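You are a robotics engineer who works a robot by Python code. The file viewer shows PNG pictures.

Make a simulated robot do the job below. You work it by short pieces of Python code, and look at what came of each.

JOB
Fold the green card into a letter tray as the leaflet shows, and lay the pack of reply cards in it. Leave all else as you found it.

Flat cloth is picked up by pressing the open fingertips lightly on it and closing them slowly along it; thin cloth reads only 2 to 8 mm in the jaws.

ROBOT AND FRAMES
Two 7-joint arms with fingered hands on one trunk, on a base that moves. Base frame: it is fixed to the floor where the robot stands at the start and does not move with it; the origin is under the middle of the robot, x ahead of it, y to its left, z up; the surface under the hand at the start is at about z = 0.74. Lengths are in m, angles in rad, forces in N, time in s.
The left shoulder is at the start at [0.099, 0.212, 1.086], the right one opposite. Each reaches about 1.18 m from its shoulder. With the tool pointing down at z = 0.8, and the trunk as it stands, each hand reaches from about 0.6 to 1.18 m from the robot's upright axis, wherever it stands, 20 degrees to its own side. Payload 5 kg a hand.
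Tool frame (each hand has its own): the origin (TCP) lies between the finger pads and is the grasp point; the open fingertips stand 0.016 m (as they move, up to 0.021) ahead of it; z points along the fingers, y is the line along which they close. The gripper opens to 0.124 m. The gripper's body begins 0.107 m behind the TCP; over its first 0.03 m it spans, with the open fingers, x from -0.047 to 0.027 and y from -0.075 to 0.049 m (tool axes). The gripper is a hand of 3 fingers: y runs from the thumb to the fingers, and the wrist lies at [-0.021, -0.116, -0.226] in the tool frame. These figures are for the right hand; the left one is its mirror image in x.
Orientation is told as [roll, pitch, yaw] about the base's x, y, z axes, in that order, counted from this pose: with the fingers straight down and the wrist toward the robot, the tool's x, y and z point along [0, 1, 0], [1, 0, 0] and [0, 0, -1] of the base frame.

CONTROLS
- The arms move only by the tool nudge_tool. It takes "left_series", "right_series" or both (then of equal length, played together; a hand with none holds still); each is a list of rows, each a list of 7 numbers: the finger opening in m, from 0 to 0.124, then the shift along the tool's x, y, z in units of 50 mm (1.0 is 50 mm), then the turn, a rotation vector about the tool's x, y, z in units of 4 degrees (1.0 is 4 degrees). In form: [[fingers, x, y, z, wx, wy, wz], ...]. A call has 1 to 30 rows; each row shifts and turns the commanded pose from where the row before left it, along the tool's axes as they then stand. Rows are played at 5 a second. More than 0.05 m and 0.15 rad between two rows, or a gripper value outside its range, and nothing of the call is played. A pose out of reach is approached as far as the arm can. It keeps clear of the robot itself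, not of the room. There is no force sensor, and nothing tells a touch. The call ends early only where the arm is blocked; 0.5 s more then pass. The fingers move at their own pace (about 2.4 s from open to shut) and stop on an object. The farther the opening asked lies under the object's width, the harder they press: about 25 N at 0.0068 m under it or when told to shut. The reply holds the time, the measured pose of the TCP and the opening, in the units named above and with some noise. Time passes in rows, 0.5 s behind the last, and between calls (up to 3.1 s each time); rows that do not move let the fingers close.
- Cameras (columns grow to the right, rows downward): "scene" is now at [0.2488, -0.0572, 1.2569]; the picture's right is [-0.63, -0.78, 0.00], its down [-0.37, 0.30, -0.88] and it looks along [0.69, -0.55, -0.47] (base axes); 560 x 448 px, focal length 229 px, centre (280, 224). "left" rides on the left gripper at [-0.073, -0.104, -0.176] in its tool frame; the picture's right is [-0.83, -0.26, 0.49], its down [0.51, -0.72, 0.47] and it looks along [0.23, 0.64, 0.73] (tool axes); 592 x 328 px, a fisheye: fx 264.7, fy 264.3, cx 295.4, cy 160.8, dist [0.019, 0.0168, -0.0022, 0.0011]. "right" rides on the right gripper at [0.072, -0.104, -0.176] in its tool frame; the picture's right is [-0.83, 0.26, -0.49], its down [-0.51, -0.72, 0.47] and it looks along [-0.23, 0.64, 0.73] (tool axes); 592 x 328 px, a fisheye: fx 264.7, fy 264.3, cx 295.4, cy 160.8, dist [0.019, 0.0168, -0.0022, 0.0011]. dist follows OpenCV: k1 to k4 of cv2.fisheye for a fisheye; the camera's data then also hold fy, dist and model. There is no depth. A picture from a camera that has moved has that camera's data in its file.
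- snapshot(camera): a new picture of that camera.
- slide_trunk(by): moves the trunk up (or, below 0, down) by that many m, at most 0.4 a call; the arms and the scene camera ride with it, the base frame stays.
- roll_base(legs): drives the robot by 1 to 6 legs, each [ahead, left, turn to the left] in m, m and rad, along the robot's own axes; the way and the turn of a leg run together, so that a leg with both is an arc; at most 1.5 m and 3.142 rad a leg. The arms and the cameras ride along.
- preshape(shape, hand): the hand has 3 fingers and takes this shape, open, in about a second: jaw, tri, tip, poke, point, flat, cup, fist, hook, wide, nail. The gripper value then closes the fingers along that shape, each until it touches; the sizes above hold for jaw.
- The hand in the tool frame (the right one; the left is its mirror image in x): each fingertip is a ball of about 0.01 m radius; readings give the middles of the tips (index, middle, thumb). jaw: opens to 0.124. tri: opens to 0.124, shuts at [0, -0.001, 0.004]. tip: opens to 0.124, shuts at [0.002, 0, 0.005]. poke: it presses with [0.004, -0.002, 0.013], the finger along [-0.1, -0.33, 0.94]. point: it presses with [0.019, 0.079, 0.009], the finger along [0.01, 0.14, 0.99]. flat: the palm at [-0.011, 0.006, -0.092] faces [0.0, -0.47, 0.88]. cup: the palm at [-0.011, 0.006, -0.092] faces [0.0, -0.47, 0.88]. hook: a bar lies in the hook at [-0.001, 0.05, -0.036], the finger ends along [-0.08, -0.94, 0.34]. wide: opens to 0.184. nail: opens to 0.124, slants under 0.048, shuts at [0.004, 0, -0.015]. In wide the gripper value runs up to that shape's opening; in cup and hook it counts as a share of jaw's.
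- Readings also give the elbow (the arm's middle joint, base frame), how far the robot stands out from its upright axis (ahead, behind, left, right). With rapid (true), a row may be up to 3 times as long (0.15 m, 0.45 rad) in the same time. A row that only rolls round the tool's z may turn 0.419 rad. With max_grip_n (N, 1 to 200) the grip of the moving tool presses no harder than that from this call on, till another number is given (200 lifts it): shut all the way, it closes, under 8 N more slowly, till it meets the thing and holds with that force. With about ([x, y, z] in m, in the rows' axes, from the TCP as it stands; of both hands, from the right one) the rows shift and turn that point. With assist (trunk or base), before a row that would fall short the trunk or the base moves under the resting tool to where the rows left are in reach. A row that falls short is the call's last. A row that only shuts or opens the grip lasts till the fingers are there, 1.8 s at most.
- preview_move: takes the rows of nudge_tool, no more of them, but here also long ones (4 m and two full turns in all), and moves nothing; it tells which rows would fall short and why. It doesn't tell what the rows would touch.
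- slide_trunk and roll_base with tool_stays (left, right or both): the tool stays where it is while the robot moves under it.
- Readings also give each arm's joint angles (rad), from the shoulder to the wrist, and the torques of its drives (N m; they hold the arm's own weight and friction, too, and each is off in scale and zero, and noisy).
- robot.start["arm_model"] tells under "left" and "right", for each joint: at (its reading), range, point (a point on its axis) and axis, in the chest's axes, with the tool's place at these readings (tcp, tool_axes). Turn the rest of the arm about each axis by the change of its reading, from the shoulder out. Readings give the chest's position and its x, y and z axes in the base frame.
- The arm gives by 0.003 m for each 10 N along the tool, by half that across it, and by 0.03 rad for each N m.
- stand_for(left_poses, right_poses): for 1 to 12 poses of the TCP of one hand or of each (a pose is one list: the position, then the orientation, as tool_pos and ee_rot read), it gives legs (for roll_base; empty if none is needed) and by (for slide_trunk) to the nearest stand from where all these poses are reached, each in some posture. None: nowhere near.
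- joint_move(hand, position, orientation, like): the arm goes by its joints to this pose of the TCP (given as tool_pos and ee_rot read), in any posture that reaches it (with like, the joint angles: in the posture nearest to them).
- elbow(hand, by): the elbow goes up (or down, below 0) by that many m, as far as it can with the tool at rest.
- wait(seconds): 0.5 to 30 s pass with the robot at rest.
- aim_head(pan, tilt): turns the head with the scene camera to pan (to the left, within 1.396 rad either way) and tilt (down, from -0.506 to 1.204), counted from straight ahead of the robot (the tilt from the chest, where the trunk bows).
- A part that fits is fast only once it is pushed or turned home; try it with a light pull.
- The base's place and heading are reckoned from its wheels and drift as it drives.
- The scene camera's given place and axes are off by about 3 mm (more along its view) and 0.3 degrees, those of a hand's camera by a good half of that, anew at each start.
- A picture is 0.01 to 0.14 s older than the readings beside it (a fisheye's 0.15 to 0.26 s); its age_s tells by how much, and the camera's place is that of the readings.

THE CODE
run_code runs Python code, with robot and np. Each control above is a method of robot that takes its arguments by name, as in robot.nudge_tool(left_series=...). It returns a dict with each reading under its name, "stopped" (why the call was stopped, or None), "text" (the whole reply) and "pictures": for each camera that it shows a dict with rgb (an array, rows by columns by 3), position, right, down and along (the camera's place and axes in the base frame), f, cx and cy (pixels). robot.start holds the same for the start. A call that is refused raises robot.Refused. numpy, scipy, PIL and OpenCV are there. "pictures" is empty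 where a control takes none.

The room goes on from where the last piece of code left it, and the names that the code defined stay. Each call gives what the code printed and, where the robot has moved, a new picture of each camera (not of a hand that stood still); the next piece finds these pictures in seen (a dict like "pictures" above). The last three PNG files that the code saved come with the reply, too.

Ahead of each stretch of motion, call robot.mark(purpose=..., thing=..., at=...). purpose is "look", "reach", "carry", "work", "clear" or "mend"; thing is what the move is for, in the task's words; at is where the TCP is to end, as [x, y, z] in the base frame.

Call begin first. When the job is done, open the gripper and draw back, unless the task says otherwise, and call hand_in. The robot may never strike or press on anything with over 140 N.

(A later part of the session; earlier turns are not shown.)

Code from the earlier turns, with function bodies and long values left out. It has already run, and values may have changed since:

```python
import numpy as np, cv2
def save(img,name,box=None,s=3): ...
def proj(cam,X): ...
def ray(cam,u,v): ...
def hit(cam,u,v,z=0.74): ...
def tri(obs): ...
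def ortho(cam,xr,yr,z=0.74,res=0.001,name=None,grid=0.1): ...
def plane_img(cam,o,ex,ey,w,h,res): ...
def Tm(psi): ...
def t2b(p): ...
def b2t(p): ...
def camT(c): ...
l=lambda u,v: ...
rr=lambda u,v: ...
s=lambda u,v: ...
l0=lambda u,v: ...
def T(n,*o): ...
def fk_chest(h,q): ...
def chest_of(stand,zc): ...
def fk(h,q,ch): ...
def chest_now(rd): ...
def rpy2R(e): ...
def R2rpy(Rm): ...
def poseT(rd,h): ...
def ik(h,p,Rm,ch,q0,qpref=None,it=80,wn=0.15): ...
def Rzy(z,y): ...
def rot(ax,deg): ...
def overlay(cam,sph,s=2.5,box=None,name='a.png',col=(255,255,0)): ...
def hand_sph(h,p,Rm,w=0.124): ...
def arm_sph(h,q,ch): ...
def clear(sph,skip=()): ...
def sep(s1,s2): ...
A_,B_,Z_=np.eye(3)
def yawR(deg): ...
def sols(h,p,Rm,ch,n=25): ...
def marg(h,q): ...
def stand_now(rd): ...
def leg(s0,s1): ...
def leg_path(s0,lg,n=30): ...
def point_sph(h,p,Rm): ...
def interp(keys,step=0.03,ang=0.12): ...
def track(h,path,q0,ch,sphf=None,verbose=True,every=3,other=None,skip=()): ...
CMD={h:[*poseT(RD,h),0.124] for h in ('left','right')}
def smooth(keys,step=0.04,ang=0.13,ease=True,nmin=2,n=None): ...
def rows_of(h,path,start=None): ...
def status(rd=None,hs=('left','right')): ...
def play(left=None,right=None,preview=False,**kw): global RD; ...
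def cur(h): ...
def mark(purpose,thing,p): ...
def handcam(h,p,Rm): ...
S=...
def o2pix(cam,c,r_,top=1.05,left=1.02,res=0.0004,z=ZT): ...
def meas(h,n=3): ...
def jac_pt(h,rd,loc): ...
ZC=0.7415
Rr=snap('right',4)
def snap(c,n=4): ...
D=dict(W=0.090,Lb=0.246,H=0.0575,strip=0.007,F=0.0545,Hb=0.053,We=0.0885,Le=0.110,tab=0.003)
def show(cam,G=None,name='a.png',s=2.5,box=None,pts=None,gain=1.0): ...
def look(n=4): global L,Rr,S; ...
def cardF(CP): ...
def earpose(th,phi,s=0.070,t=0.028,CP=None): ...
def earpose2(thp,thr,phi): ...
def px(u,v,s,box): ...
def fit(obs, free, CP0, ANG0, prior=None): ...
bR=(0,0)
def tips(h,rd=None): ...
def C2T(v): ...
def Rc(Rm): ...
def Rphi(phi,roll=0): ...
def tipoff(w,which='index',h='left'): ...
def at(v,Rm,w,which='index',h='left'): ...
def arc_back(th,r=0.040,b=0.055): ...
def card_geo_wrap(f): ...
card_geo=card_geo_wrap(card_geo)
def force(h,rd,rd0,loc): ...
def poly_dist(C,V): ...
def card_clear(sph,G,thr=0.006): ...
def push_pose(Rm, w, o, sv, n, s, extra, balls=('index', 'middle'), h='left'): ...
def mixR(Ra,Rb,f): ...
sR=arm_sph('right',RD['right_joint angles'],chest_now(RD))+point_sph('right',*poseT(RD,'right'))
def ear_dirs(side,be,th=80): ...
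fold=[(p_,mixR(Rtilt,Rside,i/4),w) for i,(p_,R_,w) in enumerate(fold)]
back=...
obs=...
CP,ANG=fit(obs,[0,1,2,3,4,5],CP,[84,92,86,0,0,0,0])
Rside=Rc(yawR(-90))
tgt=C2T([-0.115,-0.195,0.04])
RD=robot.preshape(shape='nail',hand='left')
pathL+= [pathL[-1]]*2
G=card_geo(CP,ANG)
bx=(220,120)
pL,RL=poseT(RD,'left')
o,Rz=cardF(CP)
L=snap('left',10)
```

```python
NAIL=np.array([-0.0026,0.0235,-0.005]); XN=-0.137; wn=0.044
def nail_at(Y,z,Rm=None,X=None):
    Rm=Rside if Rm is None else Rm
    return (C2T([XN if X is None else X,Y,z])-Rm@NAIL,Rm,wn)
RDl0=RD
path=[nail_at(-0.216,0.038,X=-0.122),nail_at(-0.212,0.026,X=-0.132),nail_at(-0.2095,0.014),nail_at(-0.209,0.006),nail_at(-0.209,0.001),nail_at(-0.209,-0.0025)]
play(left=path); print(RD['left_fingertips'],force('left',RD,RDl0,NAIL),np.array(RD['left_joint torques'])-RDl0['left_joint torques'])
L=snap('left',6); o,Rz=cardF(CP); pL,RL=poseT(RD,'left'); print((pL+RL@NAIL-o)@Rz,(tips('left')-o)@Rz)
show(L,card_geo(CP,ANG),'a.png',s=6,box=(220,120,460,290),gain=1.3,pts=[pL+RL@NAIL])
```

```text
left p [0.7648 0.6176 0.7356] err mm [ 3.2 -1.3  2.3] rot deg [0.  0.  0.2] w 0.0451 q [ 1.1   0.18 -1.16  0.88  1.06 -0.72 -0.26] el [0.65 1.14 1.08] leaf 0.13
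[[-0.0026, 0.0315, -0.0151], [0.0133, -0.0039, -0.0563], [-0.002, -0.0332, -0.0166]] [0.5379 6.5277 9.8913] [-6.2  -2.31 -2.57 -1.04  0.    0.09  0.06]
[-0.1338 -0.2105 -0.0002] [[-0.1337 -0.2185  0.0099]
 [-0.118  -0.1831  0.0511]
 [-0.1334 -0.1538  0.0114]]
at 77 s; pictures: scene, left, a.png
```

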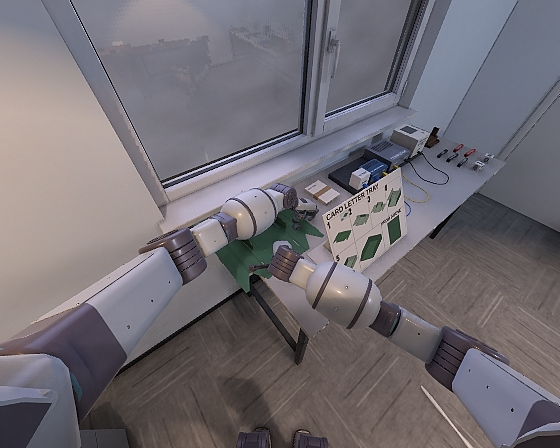

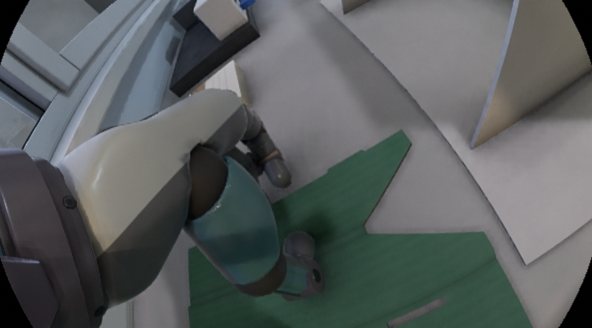

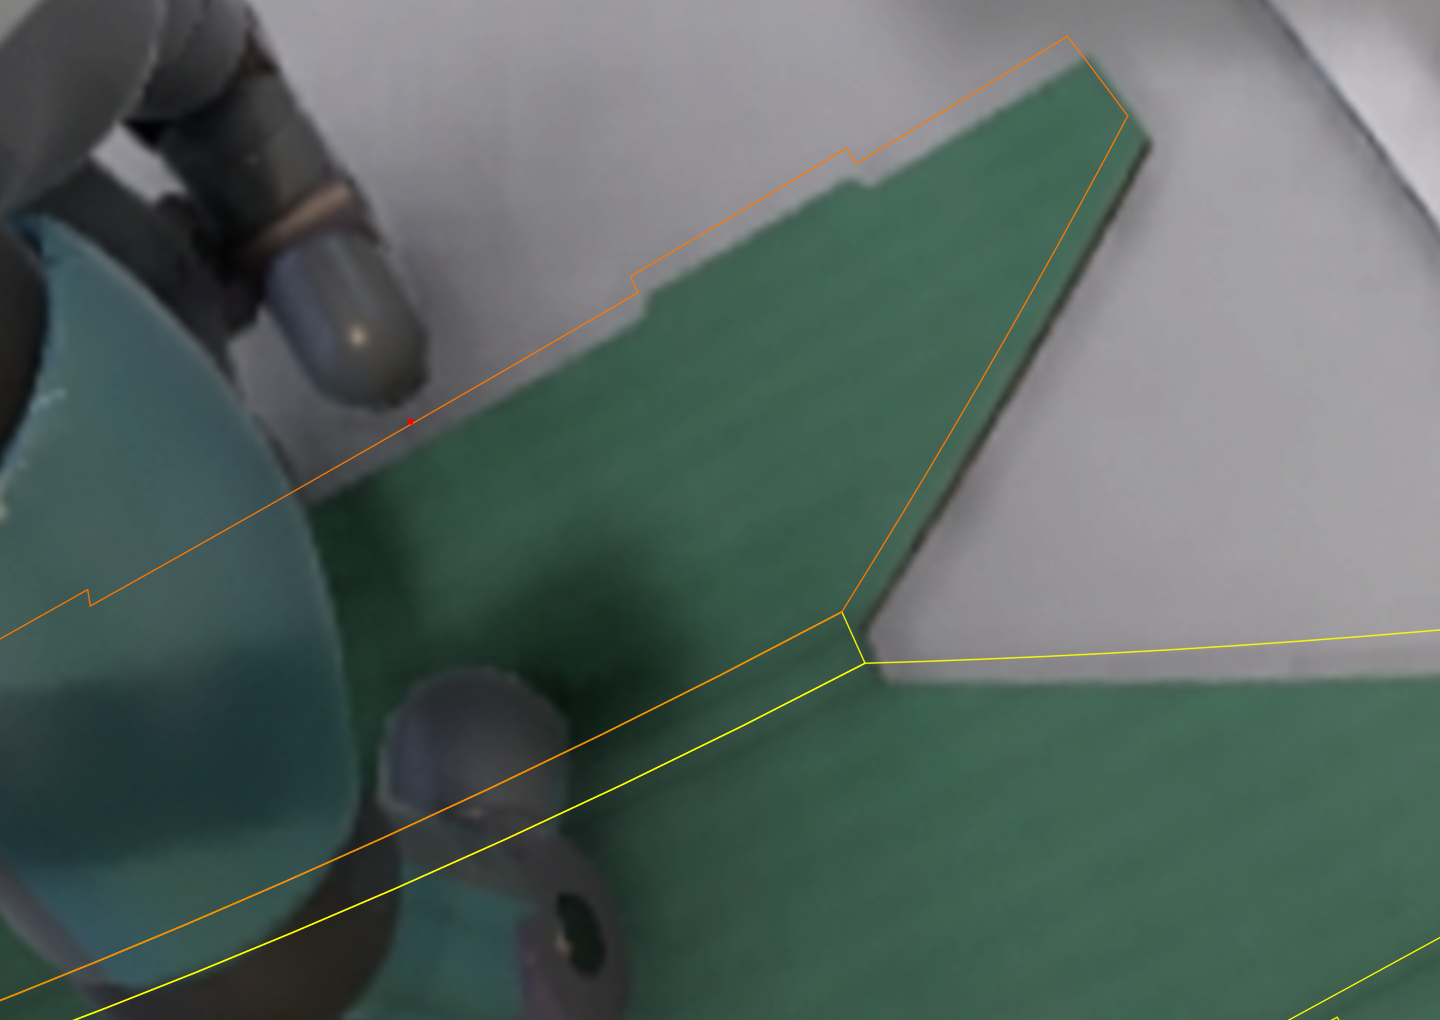

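```python
def nail_at(Y,z,w,Rm=None):
    Rm=Rside if Rm is None else Rm
    return (C2T([XN,Y,z])-Rm@(NAIL-[0,(0.044-w)/2,0]),Rm,w)
YH=-0.0897
def nail_arc(th,r,w=0.024,Rm=None): return nail_at(YH-r*np.cos(np.radians(th)),r*np.sin(np.radians(th))-0.001,w,Rm)
mark("work","green card's right side wall (lift its edge with the nail)",nail_arc(65,0.103)[0])
path=[nail_at(-0.2055,-0.0035,0.037),nail_at(-0.2015,-0.0035,0.030),nail_at(-0.1975,-0.0035,0.024),nail_at(-0.1955,-0.003,0.024),nail_at(-0.1945,-0.002,0.024)]
path+=[nail_arc(0.8,0.1045),nail_arc(3,0.1045),nail_arc(6.5,0.1045),nail_arc(11,0.1045)]
play(left=path,max_grip_n=5); print(RD['left_fingertips'])
L=snap('left',4); Rr=snap('right',3); pL,RL=poseT(RD,'left'); print((tips('left')-o)@Rz)
show(L,card_geo(CP,ANG),'a.png',s=6,box=(220,100,460,290),gain=1.3); show(Rr,card_geo(CP,ANG),'b.png',s=7,box=(280,0,490,140))
```

```text
left p [0.7625 0.623  0.7553] err mm [ 1.4 -2.7  0.6] rot deg [-0.2 -0.1  0.2] w 0.0303 q [ 1.1   0.22 -1.16  0.97  1.03 -0.75 -0.21] el [0.66 1.15 1.08] leaf 0.137
[[-0.0045, 0.0264, -0.0135], [0.0128, -0.0046, -0.0682], [-0.0027, -0.0232, -0.0179]]
[[-0.1376 -0.2079  0.0281]
 [-0.1205 -0.1767  0.0827]
 [-0.136  -0.1583  0.0323]]
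at 81 s; pictures: scene, left, a.png, b.png
```

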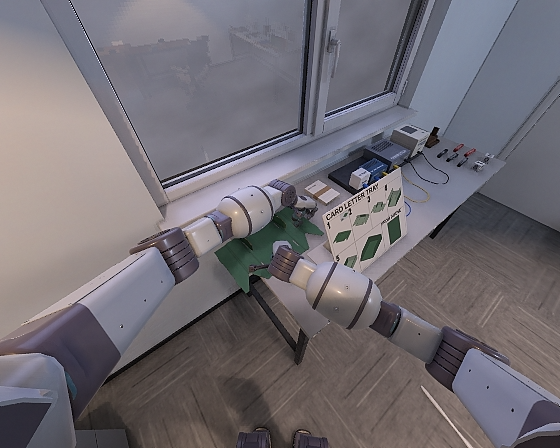

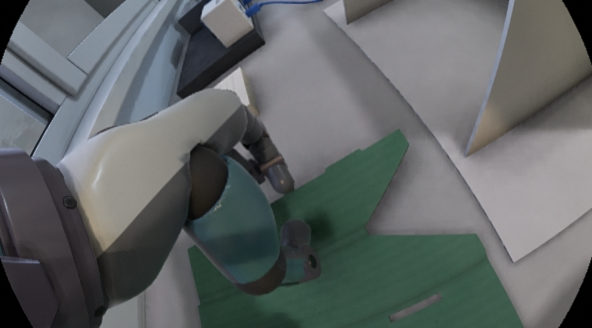

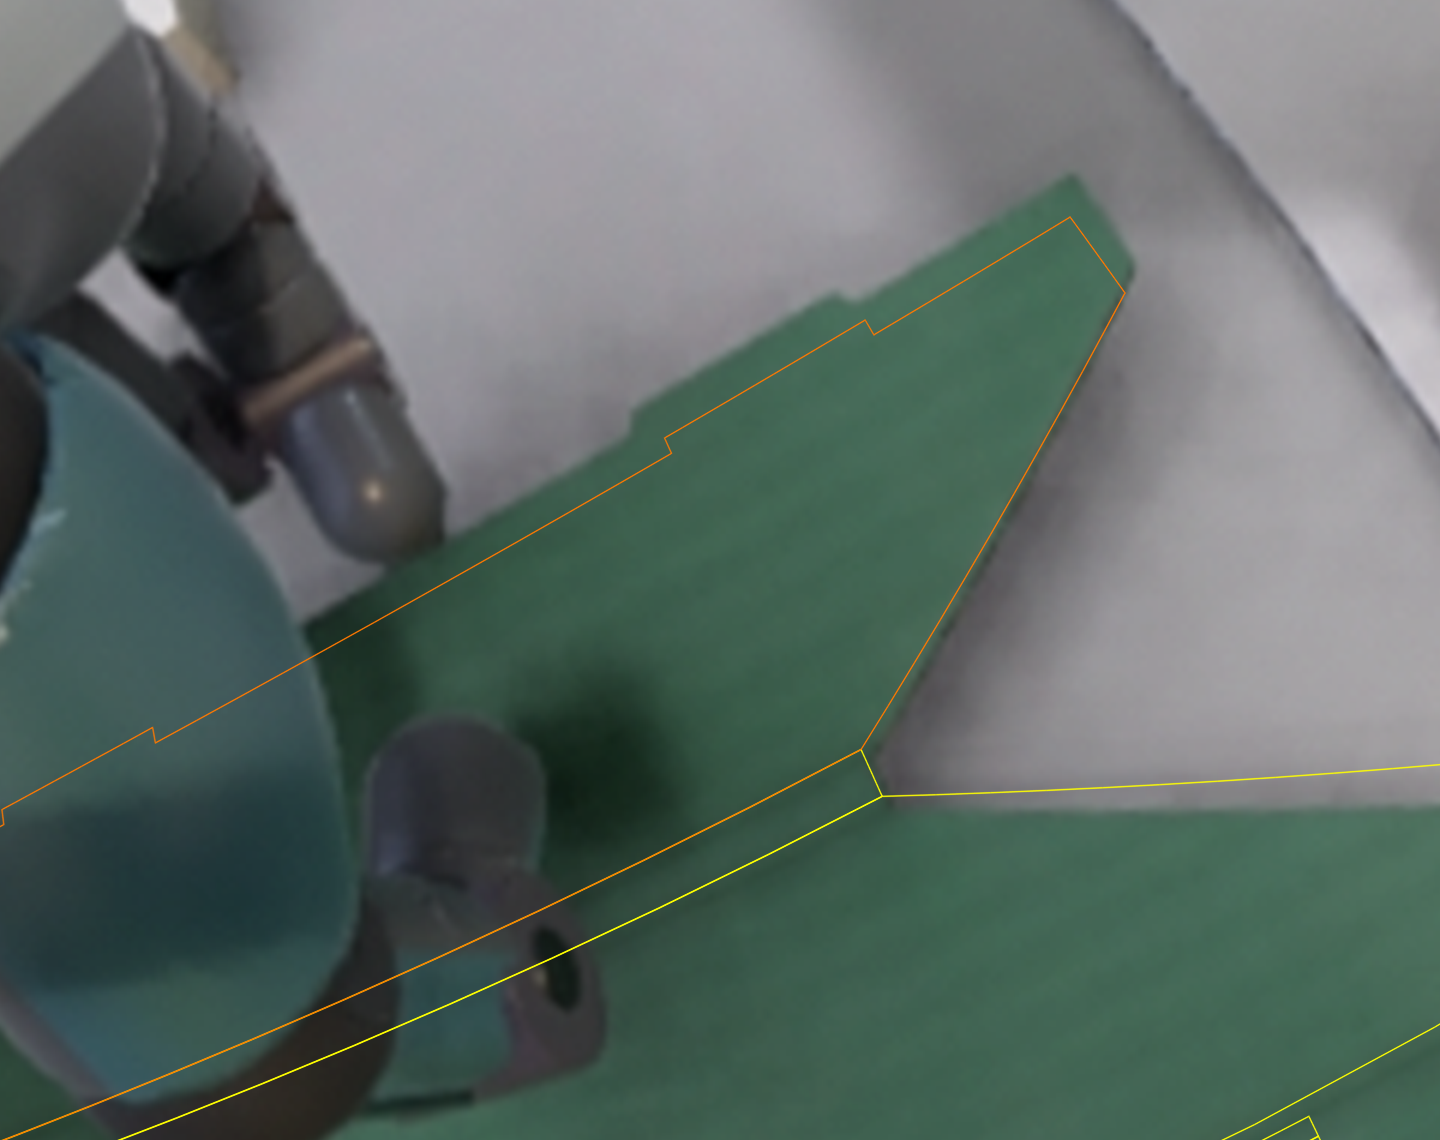

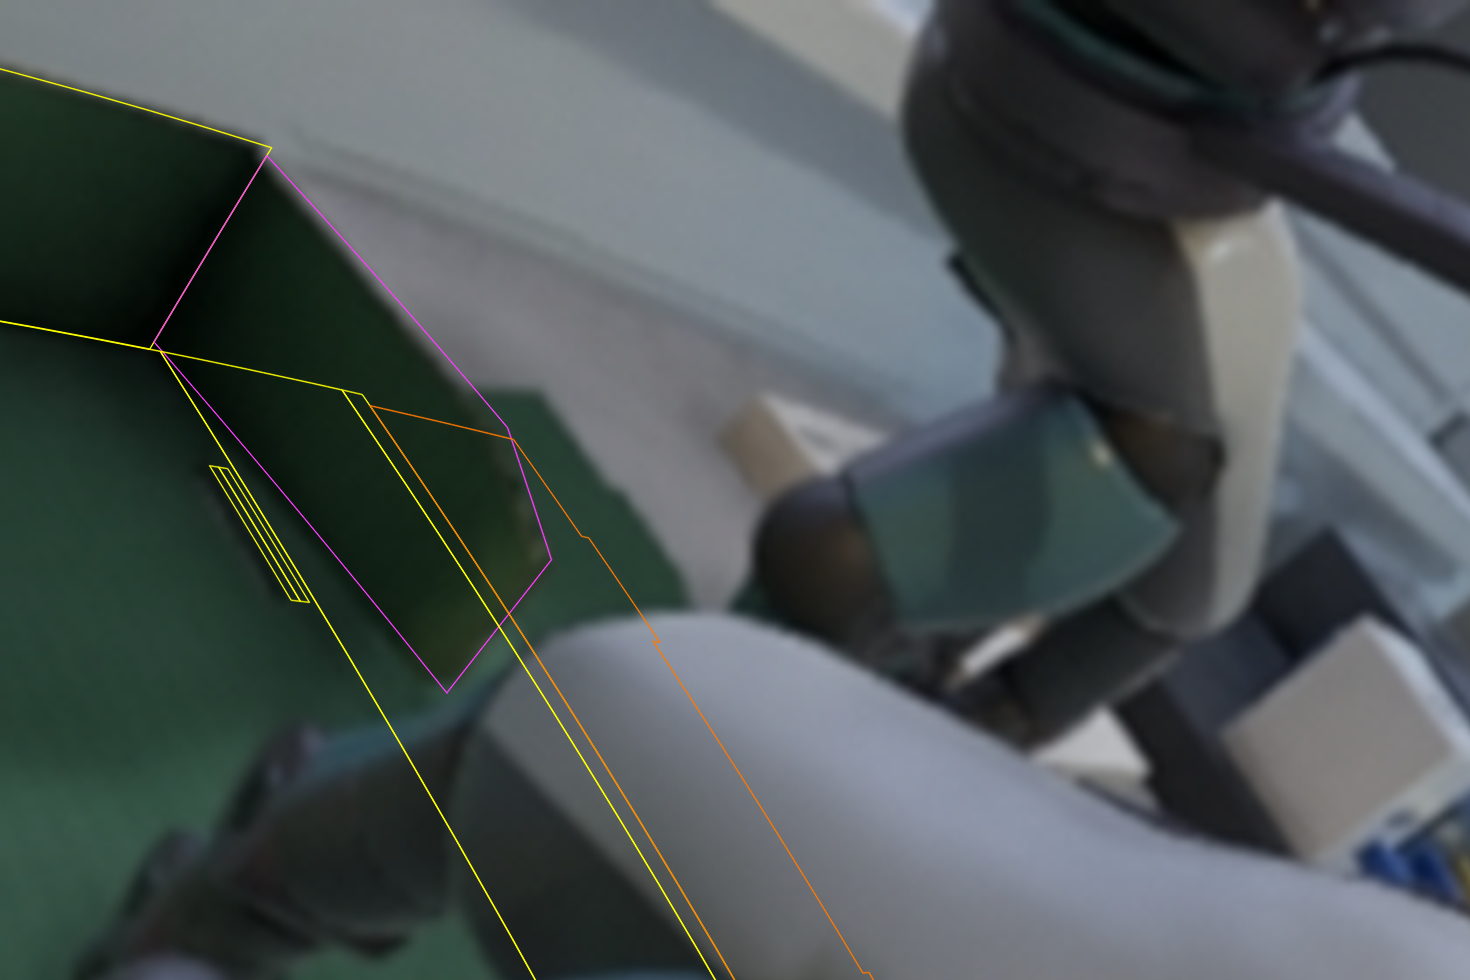

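```python
def Rt(deg): return Rc(rot(A_,-deg)@yawR(-90))
print(Rt(15)[:,2],Rt(15)[:,1])
ths=[15,21,28,35,42,49,56,62,67,70]
path=[nail_arc(th,0.1035-0.004*(th-15)/55,0.024,Rt(15*(th-11)/59)) for th in ths]
track('left',path,RD['left_joint angles'],chest_now(RD),other=sR,every=3,skip=('table',))
play(left=path); print(RD['left_fingertips'])
look(3); print((tips('left')-o)@Rz)
G=card_geo(CP,[84.8,93,88,0,50,0,40])
show(L,G,'a.png',s=3.5,box=(170,40,592,328),gain=1.3); show(Rr,G,'b.png',s=5,box=(200,0,490,180),gain=1.3); show(S,G,'c.png',s=9,box=(190,165,350,300))
```

```text
[ 0.0138 -0.2584 -0.9659] [ 0.0517 -0.9645  0.2588]
0 [0.761 0.628 0.761] [ 1.09  0.24 -1.16  1.01  1.02 -0.75 -0.19] e0.000 m0.64 leaf 0.083 el [0.67 1.17 1.08] sep 0.071
3 [0.76  0.644 0.792] [ 1.06  0.33 -1.13  1.18  0.99 -0.71 -0.13] e0.000 m0.73 leaf 0.083 el [0.68 1.21 1.07] sep 0.071
6 [0.759 0.671 0.816] [ 1.01  0.43 -1.1   1.33  0.97 -0.66 -0.1 ] e0.000 m0.83 leaf 0.105 el [0.69 1.26 1.07] sep 0.062
9 [0.758 0.692 0.825] [ 0.97  0.49 -1.08  1.42  0.96 -0.6  -0.09] e0.000 m0.90 leaf 0.128 el [0.7  1.3  1.06] sep 0.053
left p [0.7598 0.6911 0.8263] err mm [ 2.2 -1.3  1.3] rot deg [-0.2 -0.1  0.1] w 0.0243 q [ 0.97  0.5  -1.08  1.42  0.96 -0.6  -0.09] el [0.7  1.3  1.06] sill 0.187
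[[-0.0048, 0.0225, -0.0142], [0.0131, -0.0039, -0.0571], [-0.0032, -0.0228, -0.0177]]
[[-0.1371 -0.1314  0.1051]
 [-0.1193 -0.0947  0.1396]
 [-0.1356 -0.0868  0.0966]]
at 85 s; pictures: scene, right, left, a.png, b.png, c.png
```

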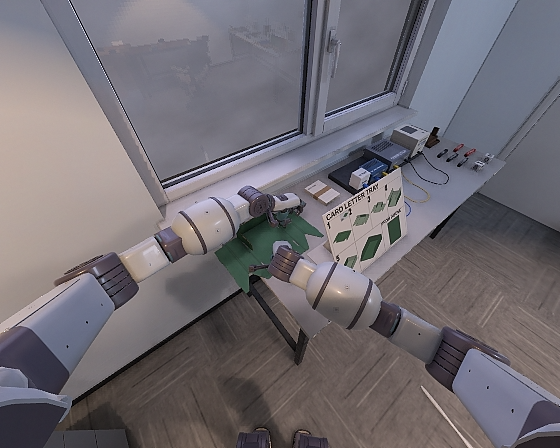

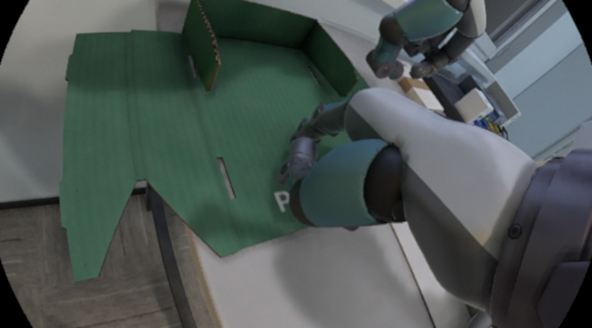

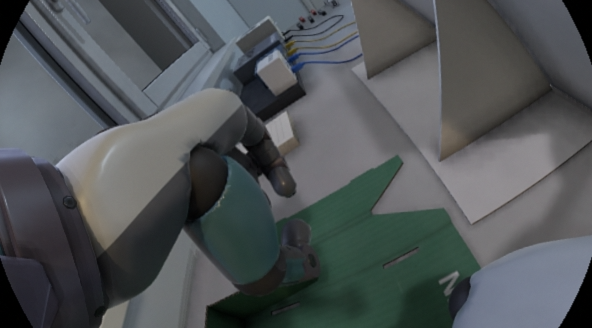

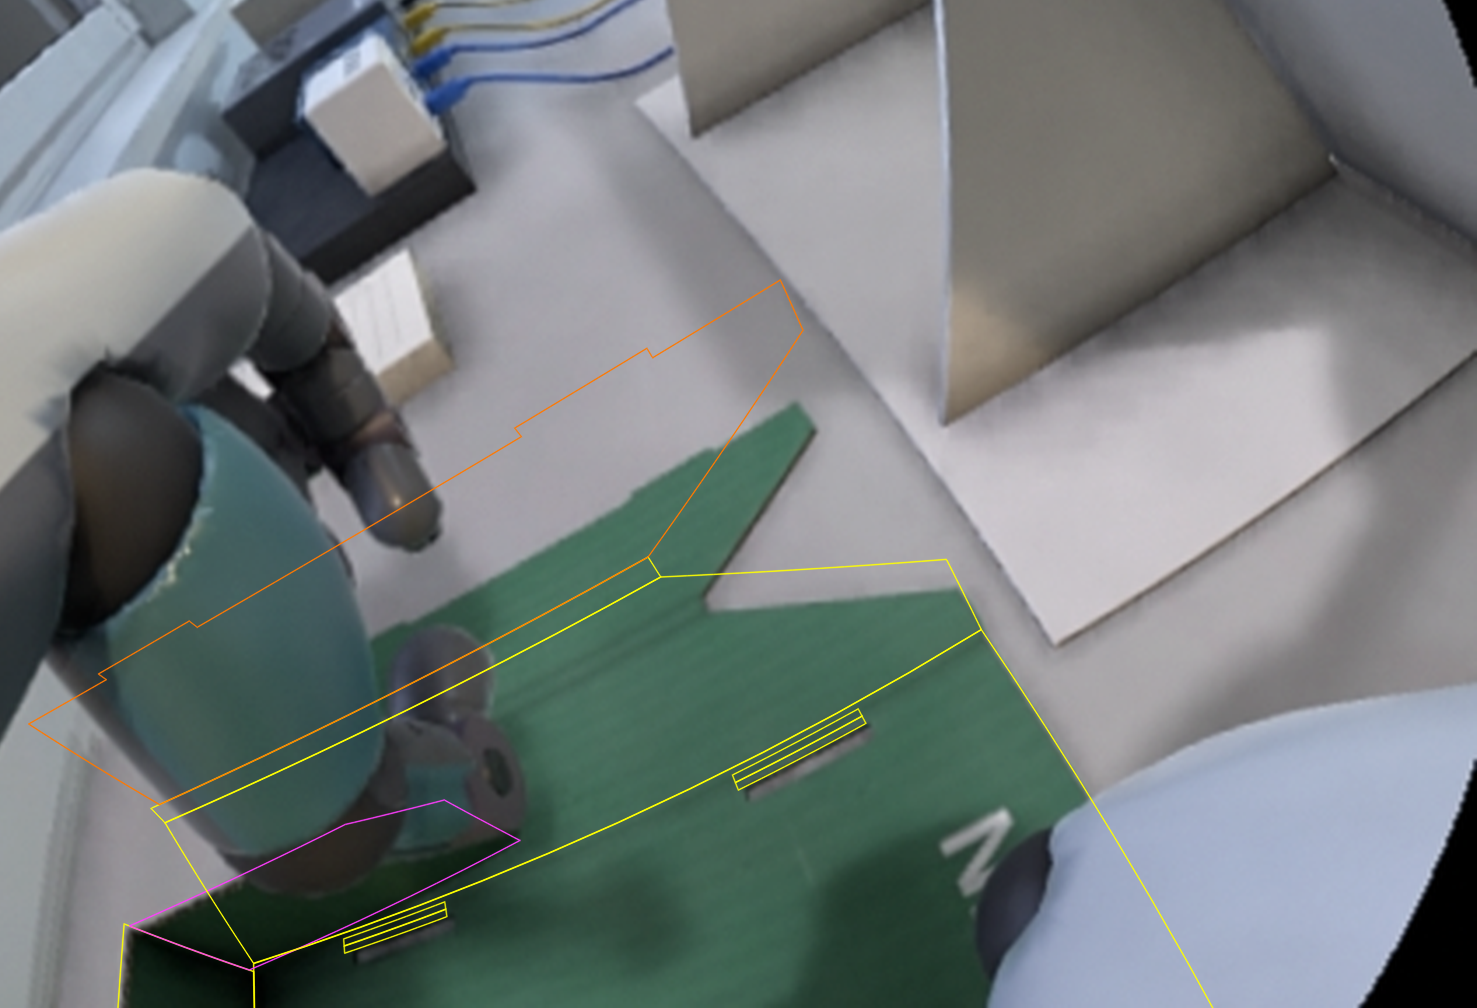

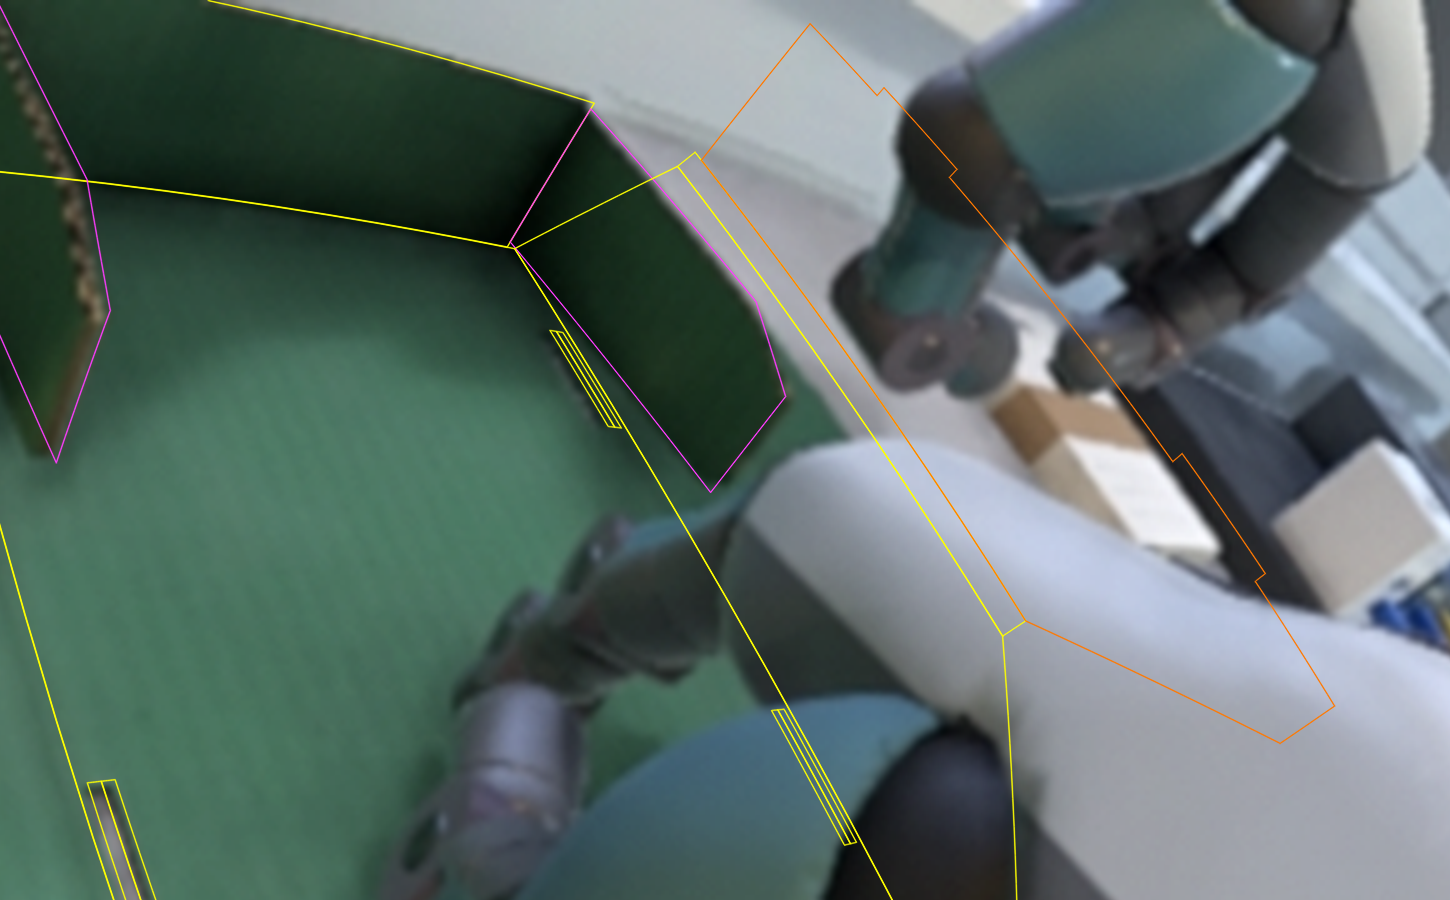

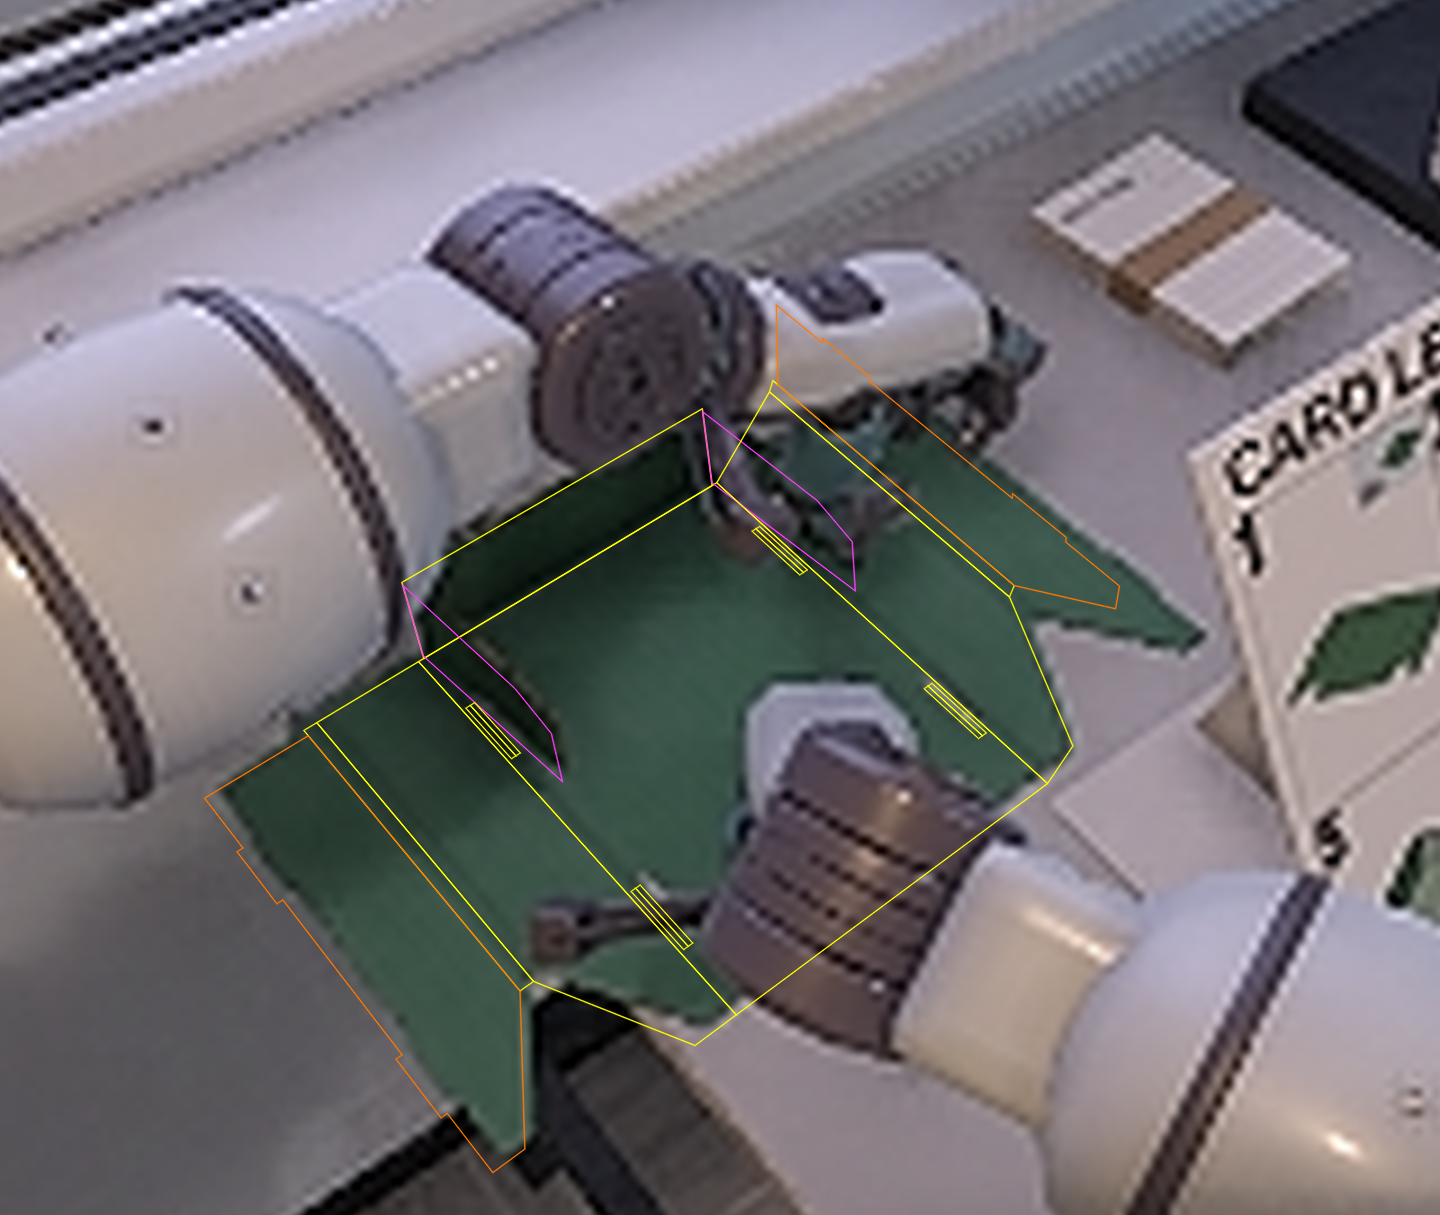

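```python
D.update(W=0.0895,H=0.0565,strip=0.007,F=0.0545,We=0.087)
_cg=card_geo
def card_geo(pose,ang,D=D):
    G=_cg(pose,ang,D); Rz=Tm(np.radians(pose[2]))
    for k in G:
        if k.startswith('slot'): G[k]=G[k]-Rz@np.array([0,0.0022 if 'L' in k else -0.0022,0])
    return G
look(6); bL=(170,40); bR2=(200,0)
obs=[(L,'flapR',10,px(797,402,3.5,bL)),(L,'flapR',11,px(816,430,3.5,bL)),(L,'flapR',12,px(706,597,3.5,bL)),(L,'wallR',2,px(711,611,3.5,bL)),(L,'wallR',3,px(957,589,3.5,bL)),
 (L,'slotR1c',0,px(748,797,3.5,bL)),(L,'slotR1c',1,px(868,735,3.5,bL)),(L,'slotR0c',0,px(358,958,3.5,bL)),(L,'slotR0c',1,px(453,925,3.5,bL)),(L,'flapR',7,px(631,494,3.5,bL)),(L,'flapR',8,px(708,449,3.5,bL))]
CP2,A2=fit(obs,[0,1,2,7,9],CP,[84.8,93,88,0,3,0,3])
G=card_geo(CP2,A2); print(G['flapR'][[1,10]])
X,e=tri([(L,*px(797,402,3.5,bL)),(S,*px(1205,636,9,(190,165)))]); print(X,e)
show(L,G,'a.png',s=5,box=(230,130,490,328),gain=1.3); show(Rr,G,'b.png',s=2.5,gain=1.3); show(S,G,'c.png',s=14,box=(270,195,345,260))
```

```text
pose [0.8846 0.814  2.6825] ang [84.8 93.  88.   0.   0.1  0.   0.1] res [ 0.1  0.3  0.1 -0.3 -1.7  0.9 -1.1  1.6  0.4 -1.2 -0.1  0.2  2.5 -1.1 -2.6  0.2 -0.2 -0.6 -0.1 -0.   1.6 -0.9]
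[[0.8903 0.6066 0.7417]
 [0.6566 0.5956 0.7417]]
[0.6582 0.5968 0.7481] [array([-2.3, -2. ]), array([-0.3,  0.8])]
at 85 s; pictures: a.png, b.png, c.png
```

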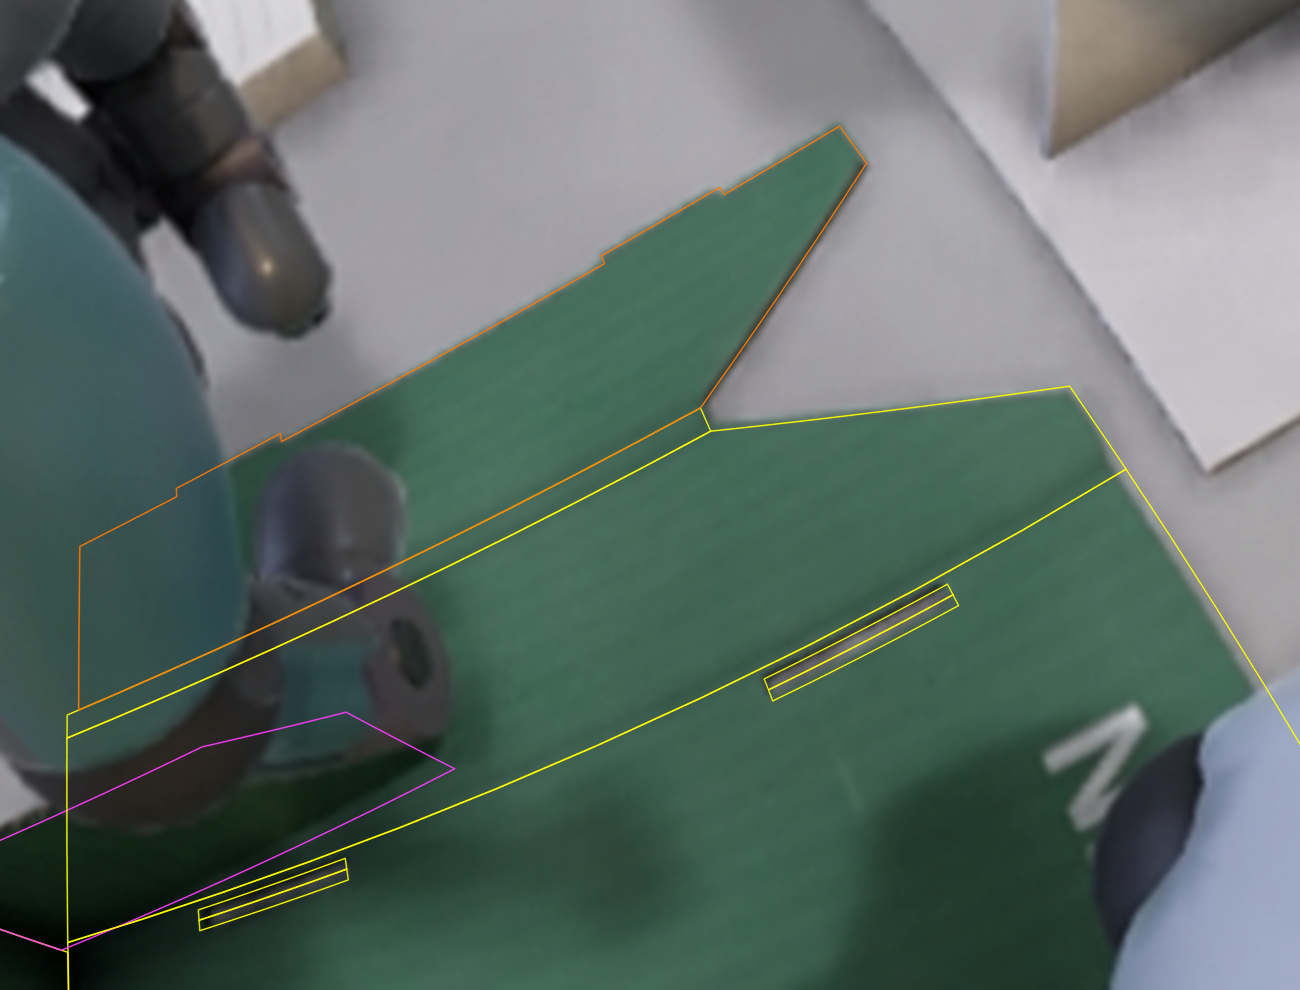

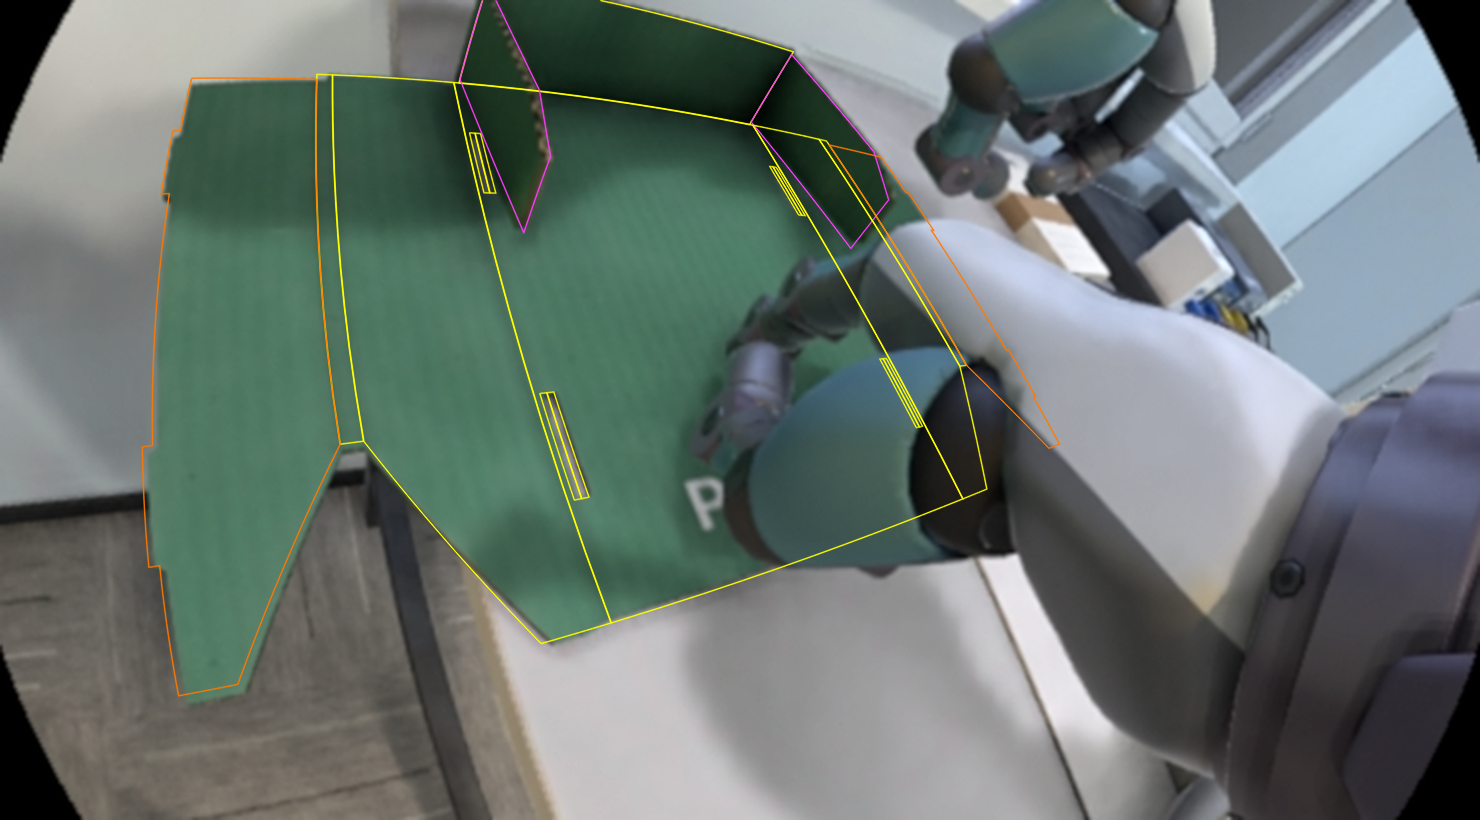

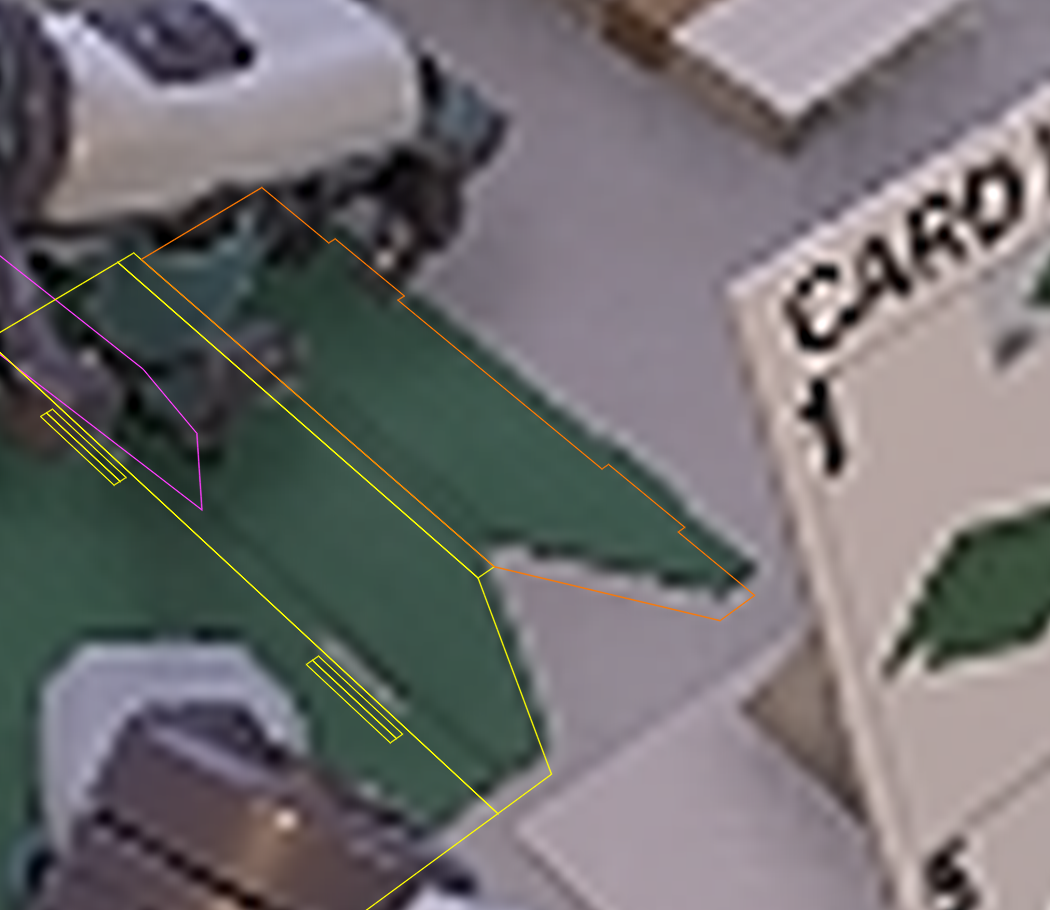

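```python
CP=CP2; ANG=[84.8,93,87,0,0,0,0]; Rside=Rc(yawR(-90)); o,Rz=cardF(CP)
OFF=np.array([0.0022,-0.0014,0.0])
def ball_at(u,h,w,Rm=None,X=-0.135):
    Rm=Rside if Rm is None else Rm
    return (C2T([X,-D['W']-u,h])-Rm@np.array([-0.003,0.0095+w/2,-0.015])-OFF,Rm,w)
ue=0.118
app=smooth([cur('left'),ball_at(0.10,0.075,0.034,Rt(6)),ball_at(ue+0.0135,0.032,0.044),ball_at(ue+0.0135,0.012,0.044)],step=0.025)
app+=[ball_at(ue+0.0135,0.0075,0.044),ball_at(ue+0.0135,0.0065,0.044)]
for (p_,R_,w) in app[:6]: print(card_clear(hand_sph('left',p_-R_[:,2]*0.018,R_,w),card_geo(CP,ANG),0.012),end=' ')
mark("mend","green card's right side flap (nail under its edge again)",app[-1][0])
play(left=app,max_grip_n=12); print(RD['left_fingertips'],(tips('left')-o)@Rz)
L=snap('left',6); show(L,card_geo(CP,ANG),'a.png',s=6,box=(220,120,460,290),gain=1.3,pts=tips('left'))
```

```text
{} {} {} {} {} {'wallR': (11, 26), 'stripR': (9, 26), 'flapR': (9, 26)} left p [0.7612 0.6184 0.7359] err mm [ 1.8 -1.5  3.6] rot deg [ 0.1 -0.2 -0.2] w 0.0438 q [ 1.1   0.18 -1.18  0.89  1.07 -0.72 -0.26] el [0.66 1.14 1.08] leaf 0.131
[[-0.0028, 0.0314, -0.0144], [0.0131, -0.0039, -0.0571], [-0.003, -0.0319, -0.017]] [[-0.1354 -0.221   0.0095]
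 [-0.1195 -0.1858  0.0523]
 [-0.1354 -0.1577  0.0121]]
at 88 s; pictures: scene, left, a.png
```

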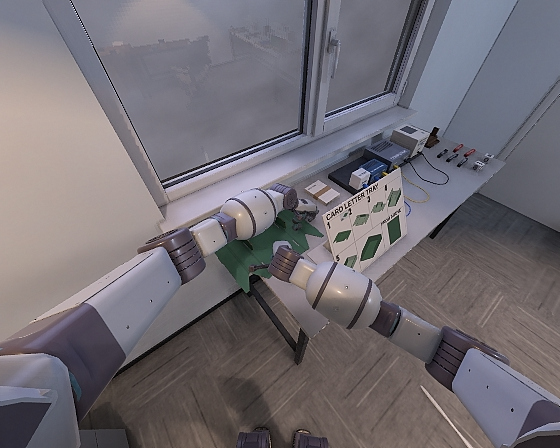

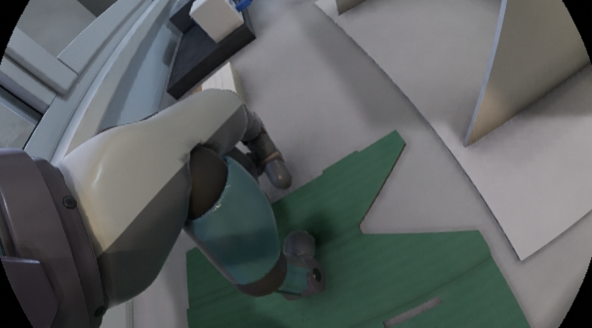

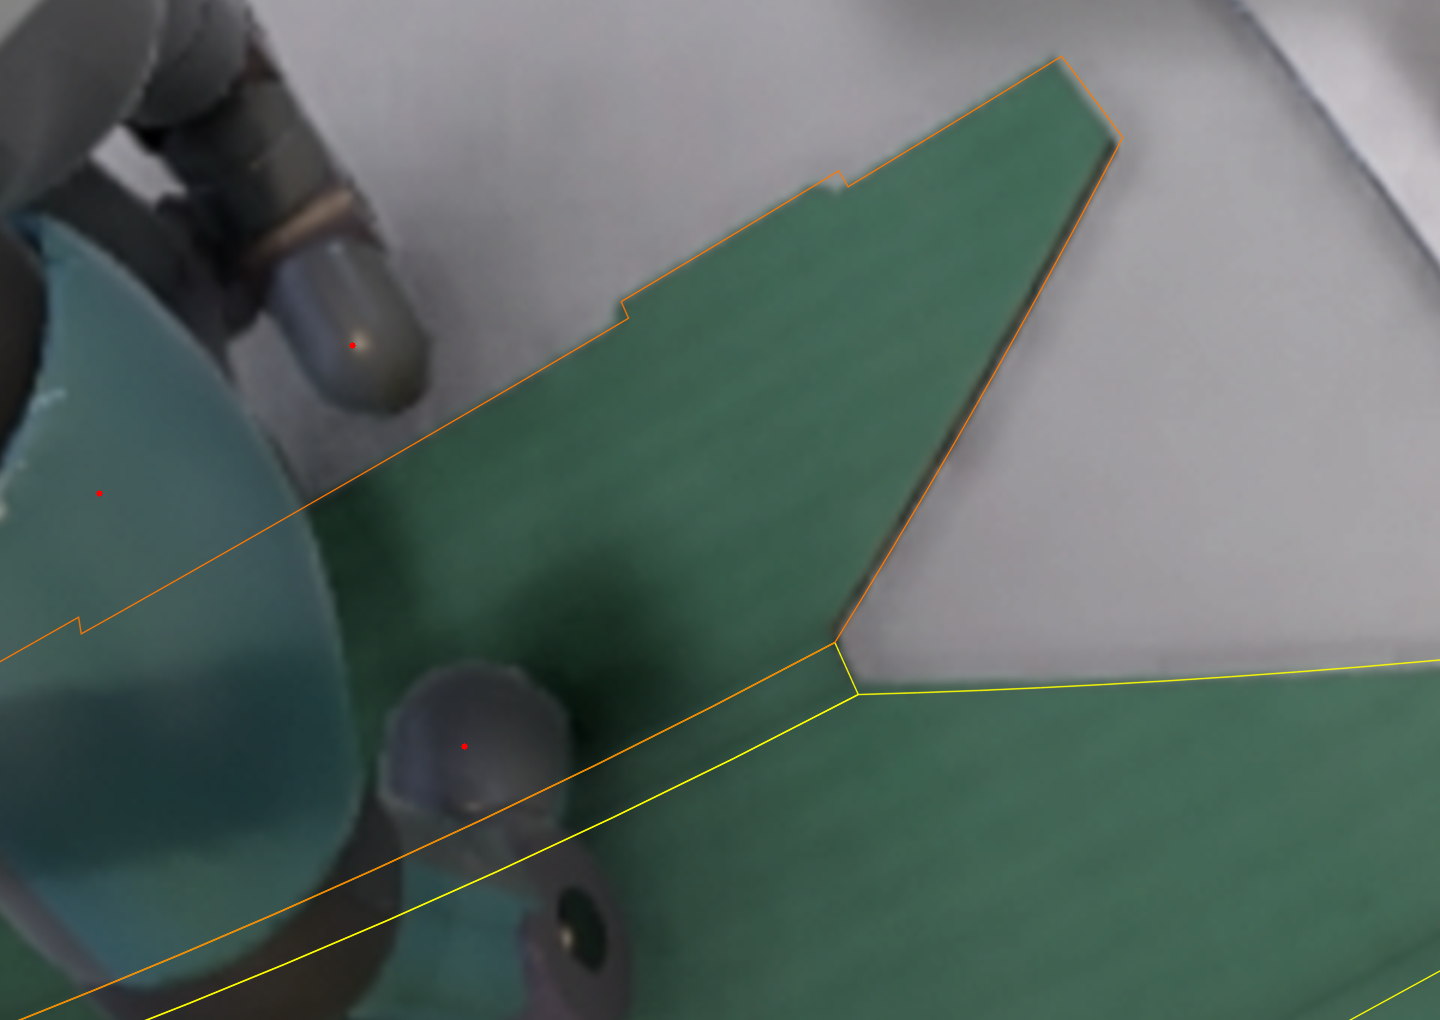

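```python
wf=0.024
path=[ball_at(ue+0.010,0.0062,0.037),ball_at(ue+0.006,0.0062,0.030),ball_at(ue+0.002,0.0062,wf),ball_at(ue+0.000,0.0066,wf),ball_at(ue-0.001,0.0078,wf)]
def flapball(al):
    t=np.radians(al); e=np.array([np.cos(t),np.sin(t)]); nn=np.array([np.sin(t),-np.cos(t)]); h0=np.array([0.060,0.001+0.002*min(al,90)/90])
    a_=h0+0.0505*e+[0.006,0.008]; b_=h0+0.045*e+0.0108*nn; f=np.clip((al-78)/40,0,1)
    return a_*(1-f)+b_*f
als=[2,7,15,25,36,48,60,72,84,96,107,115,119]
path+=[ball_at(*flapball(al),wf) for al in als]
print([np.round(flapball(al),4).tolist() for al in als])
mark("work","green card's right side flap (turn it up with the nail)",path[-1][0])
play(left=path,max_grip_n=5); print(RD['left_fingertips'],(tips('left')-o)@Rz)
look(3)
G=card_geo(CP,[84.8,93,87,0,0,0,119])
show(L,G,'a.png',s=3.5,box=(170,40,592,328),gain=1.3); show(Rr,G,'b.png',s=5,box=(200,0,490,180),gain=1.3); show(S,G,'c.png',s=9,box=(190,165,350,300))
```

```text
[[0.1165, 0.0108], [0.1161, 0.0153], [0.1148, 0.0224], [0.1118, 0.0309], [0.1069, 0.0395], [0.0998, 0.0476], [0.0913, 0.0541], [0.0816, 0.0586], [0.0719, 0.0589], [0.0631, 0.0557], [0.0555, 0.052], [0.0503, 0.049], [0.0476, 0.0476]]
left p [0.7572 0.6928 0.7748] err mm [ 1.2 -1.   1.4] rot deg [-0.1 -0.2 -0.2] w 0.0243 q [ 1.06  0.4  -1.18  1.25  0.99 -0.8  -0.09] el [0.7  1.24 1.08] leaf 0.178
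[[-0.0053, 0.0215, -0.0146], [0.0131, -0.0039, -0.0571], [-0.0032, -0.0231, -0.0158]] [[-0.1384 -0.1366  0.0486]
 [-0.12   -0.1112  0.0911]
 [-0.1361 -0.092   0.0497]]
at 93 s; pictures: scene, right, left, a.png, b.png, c.png
```

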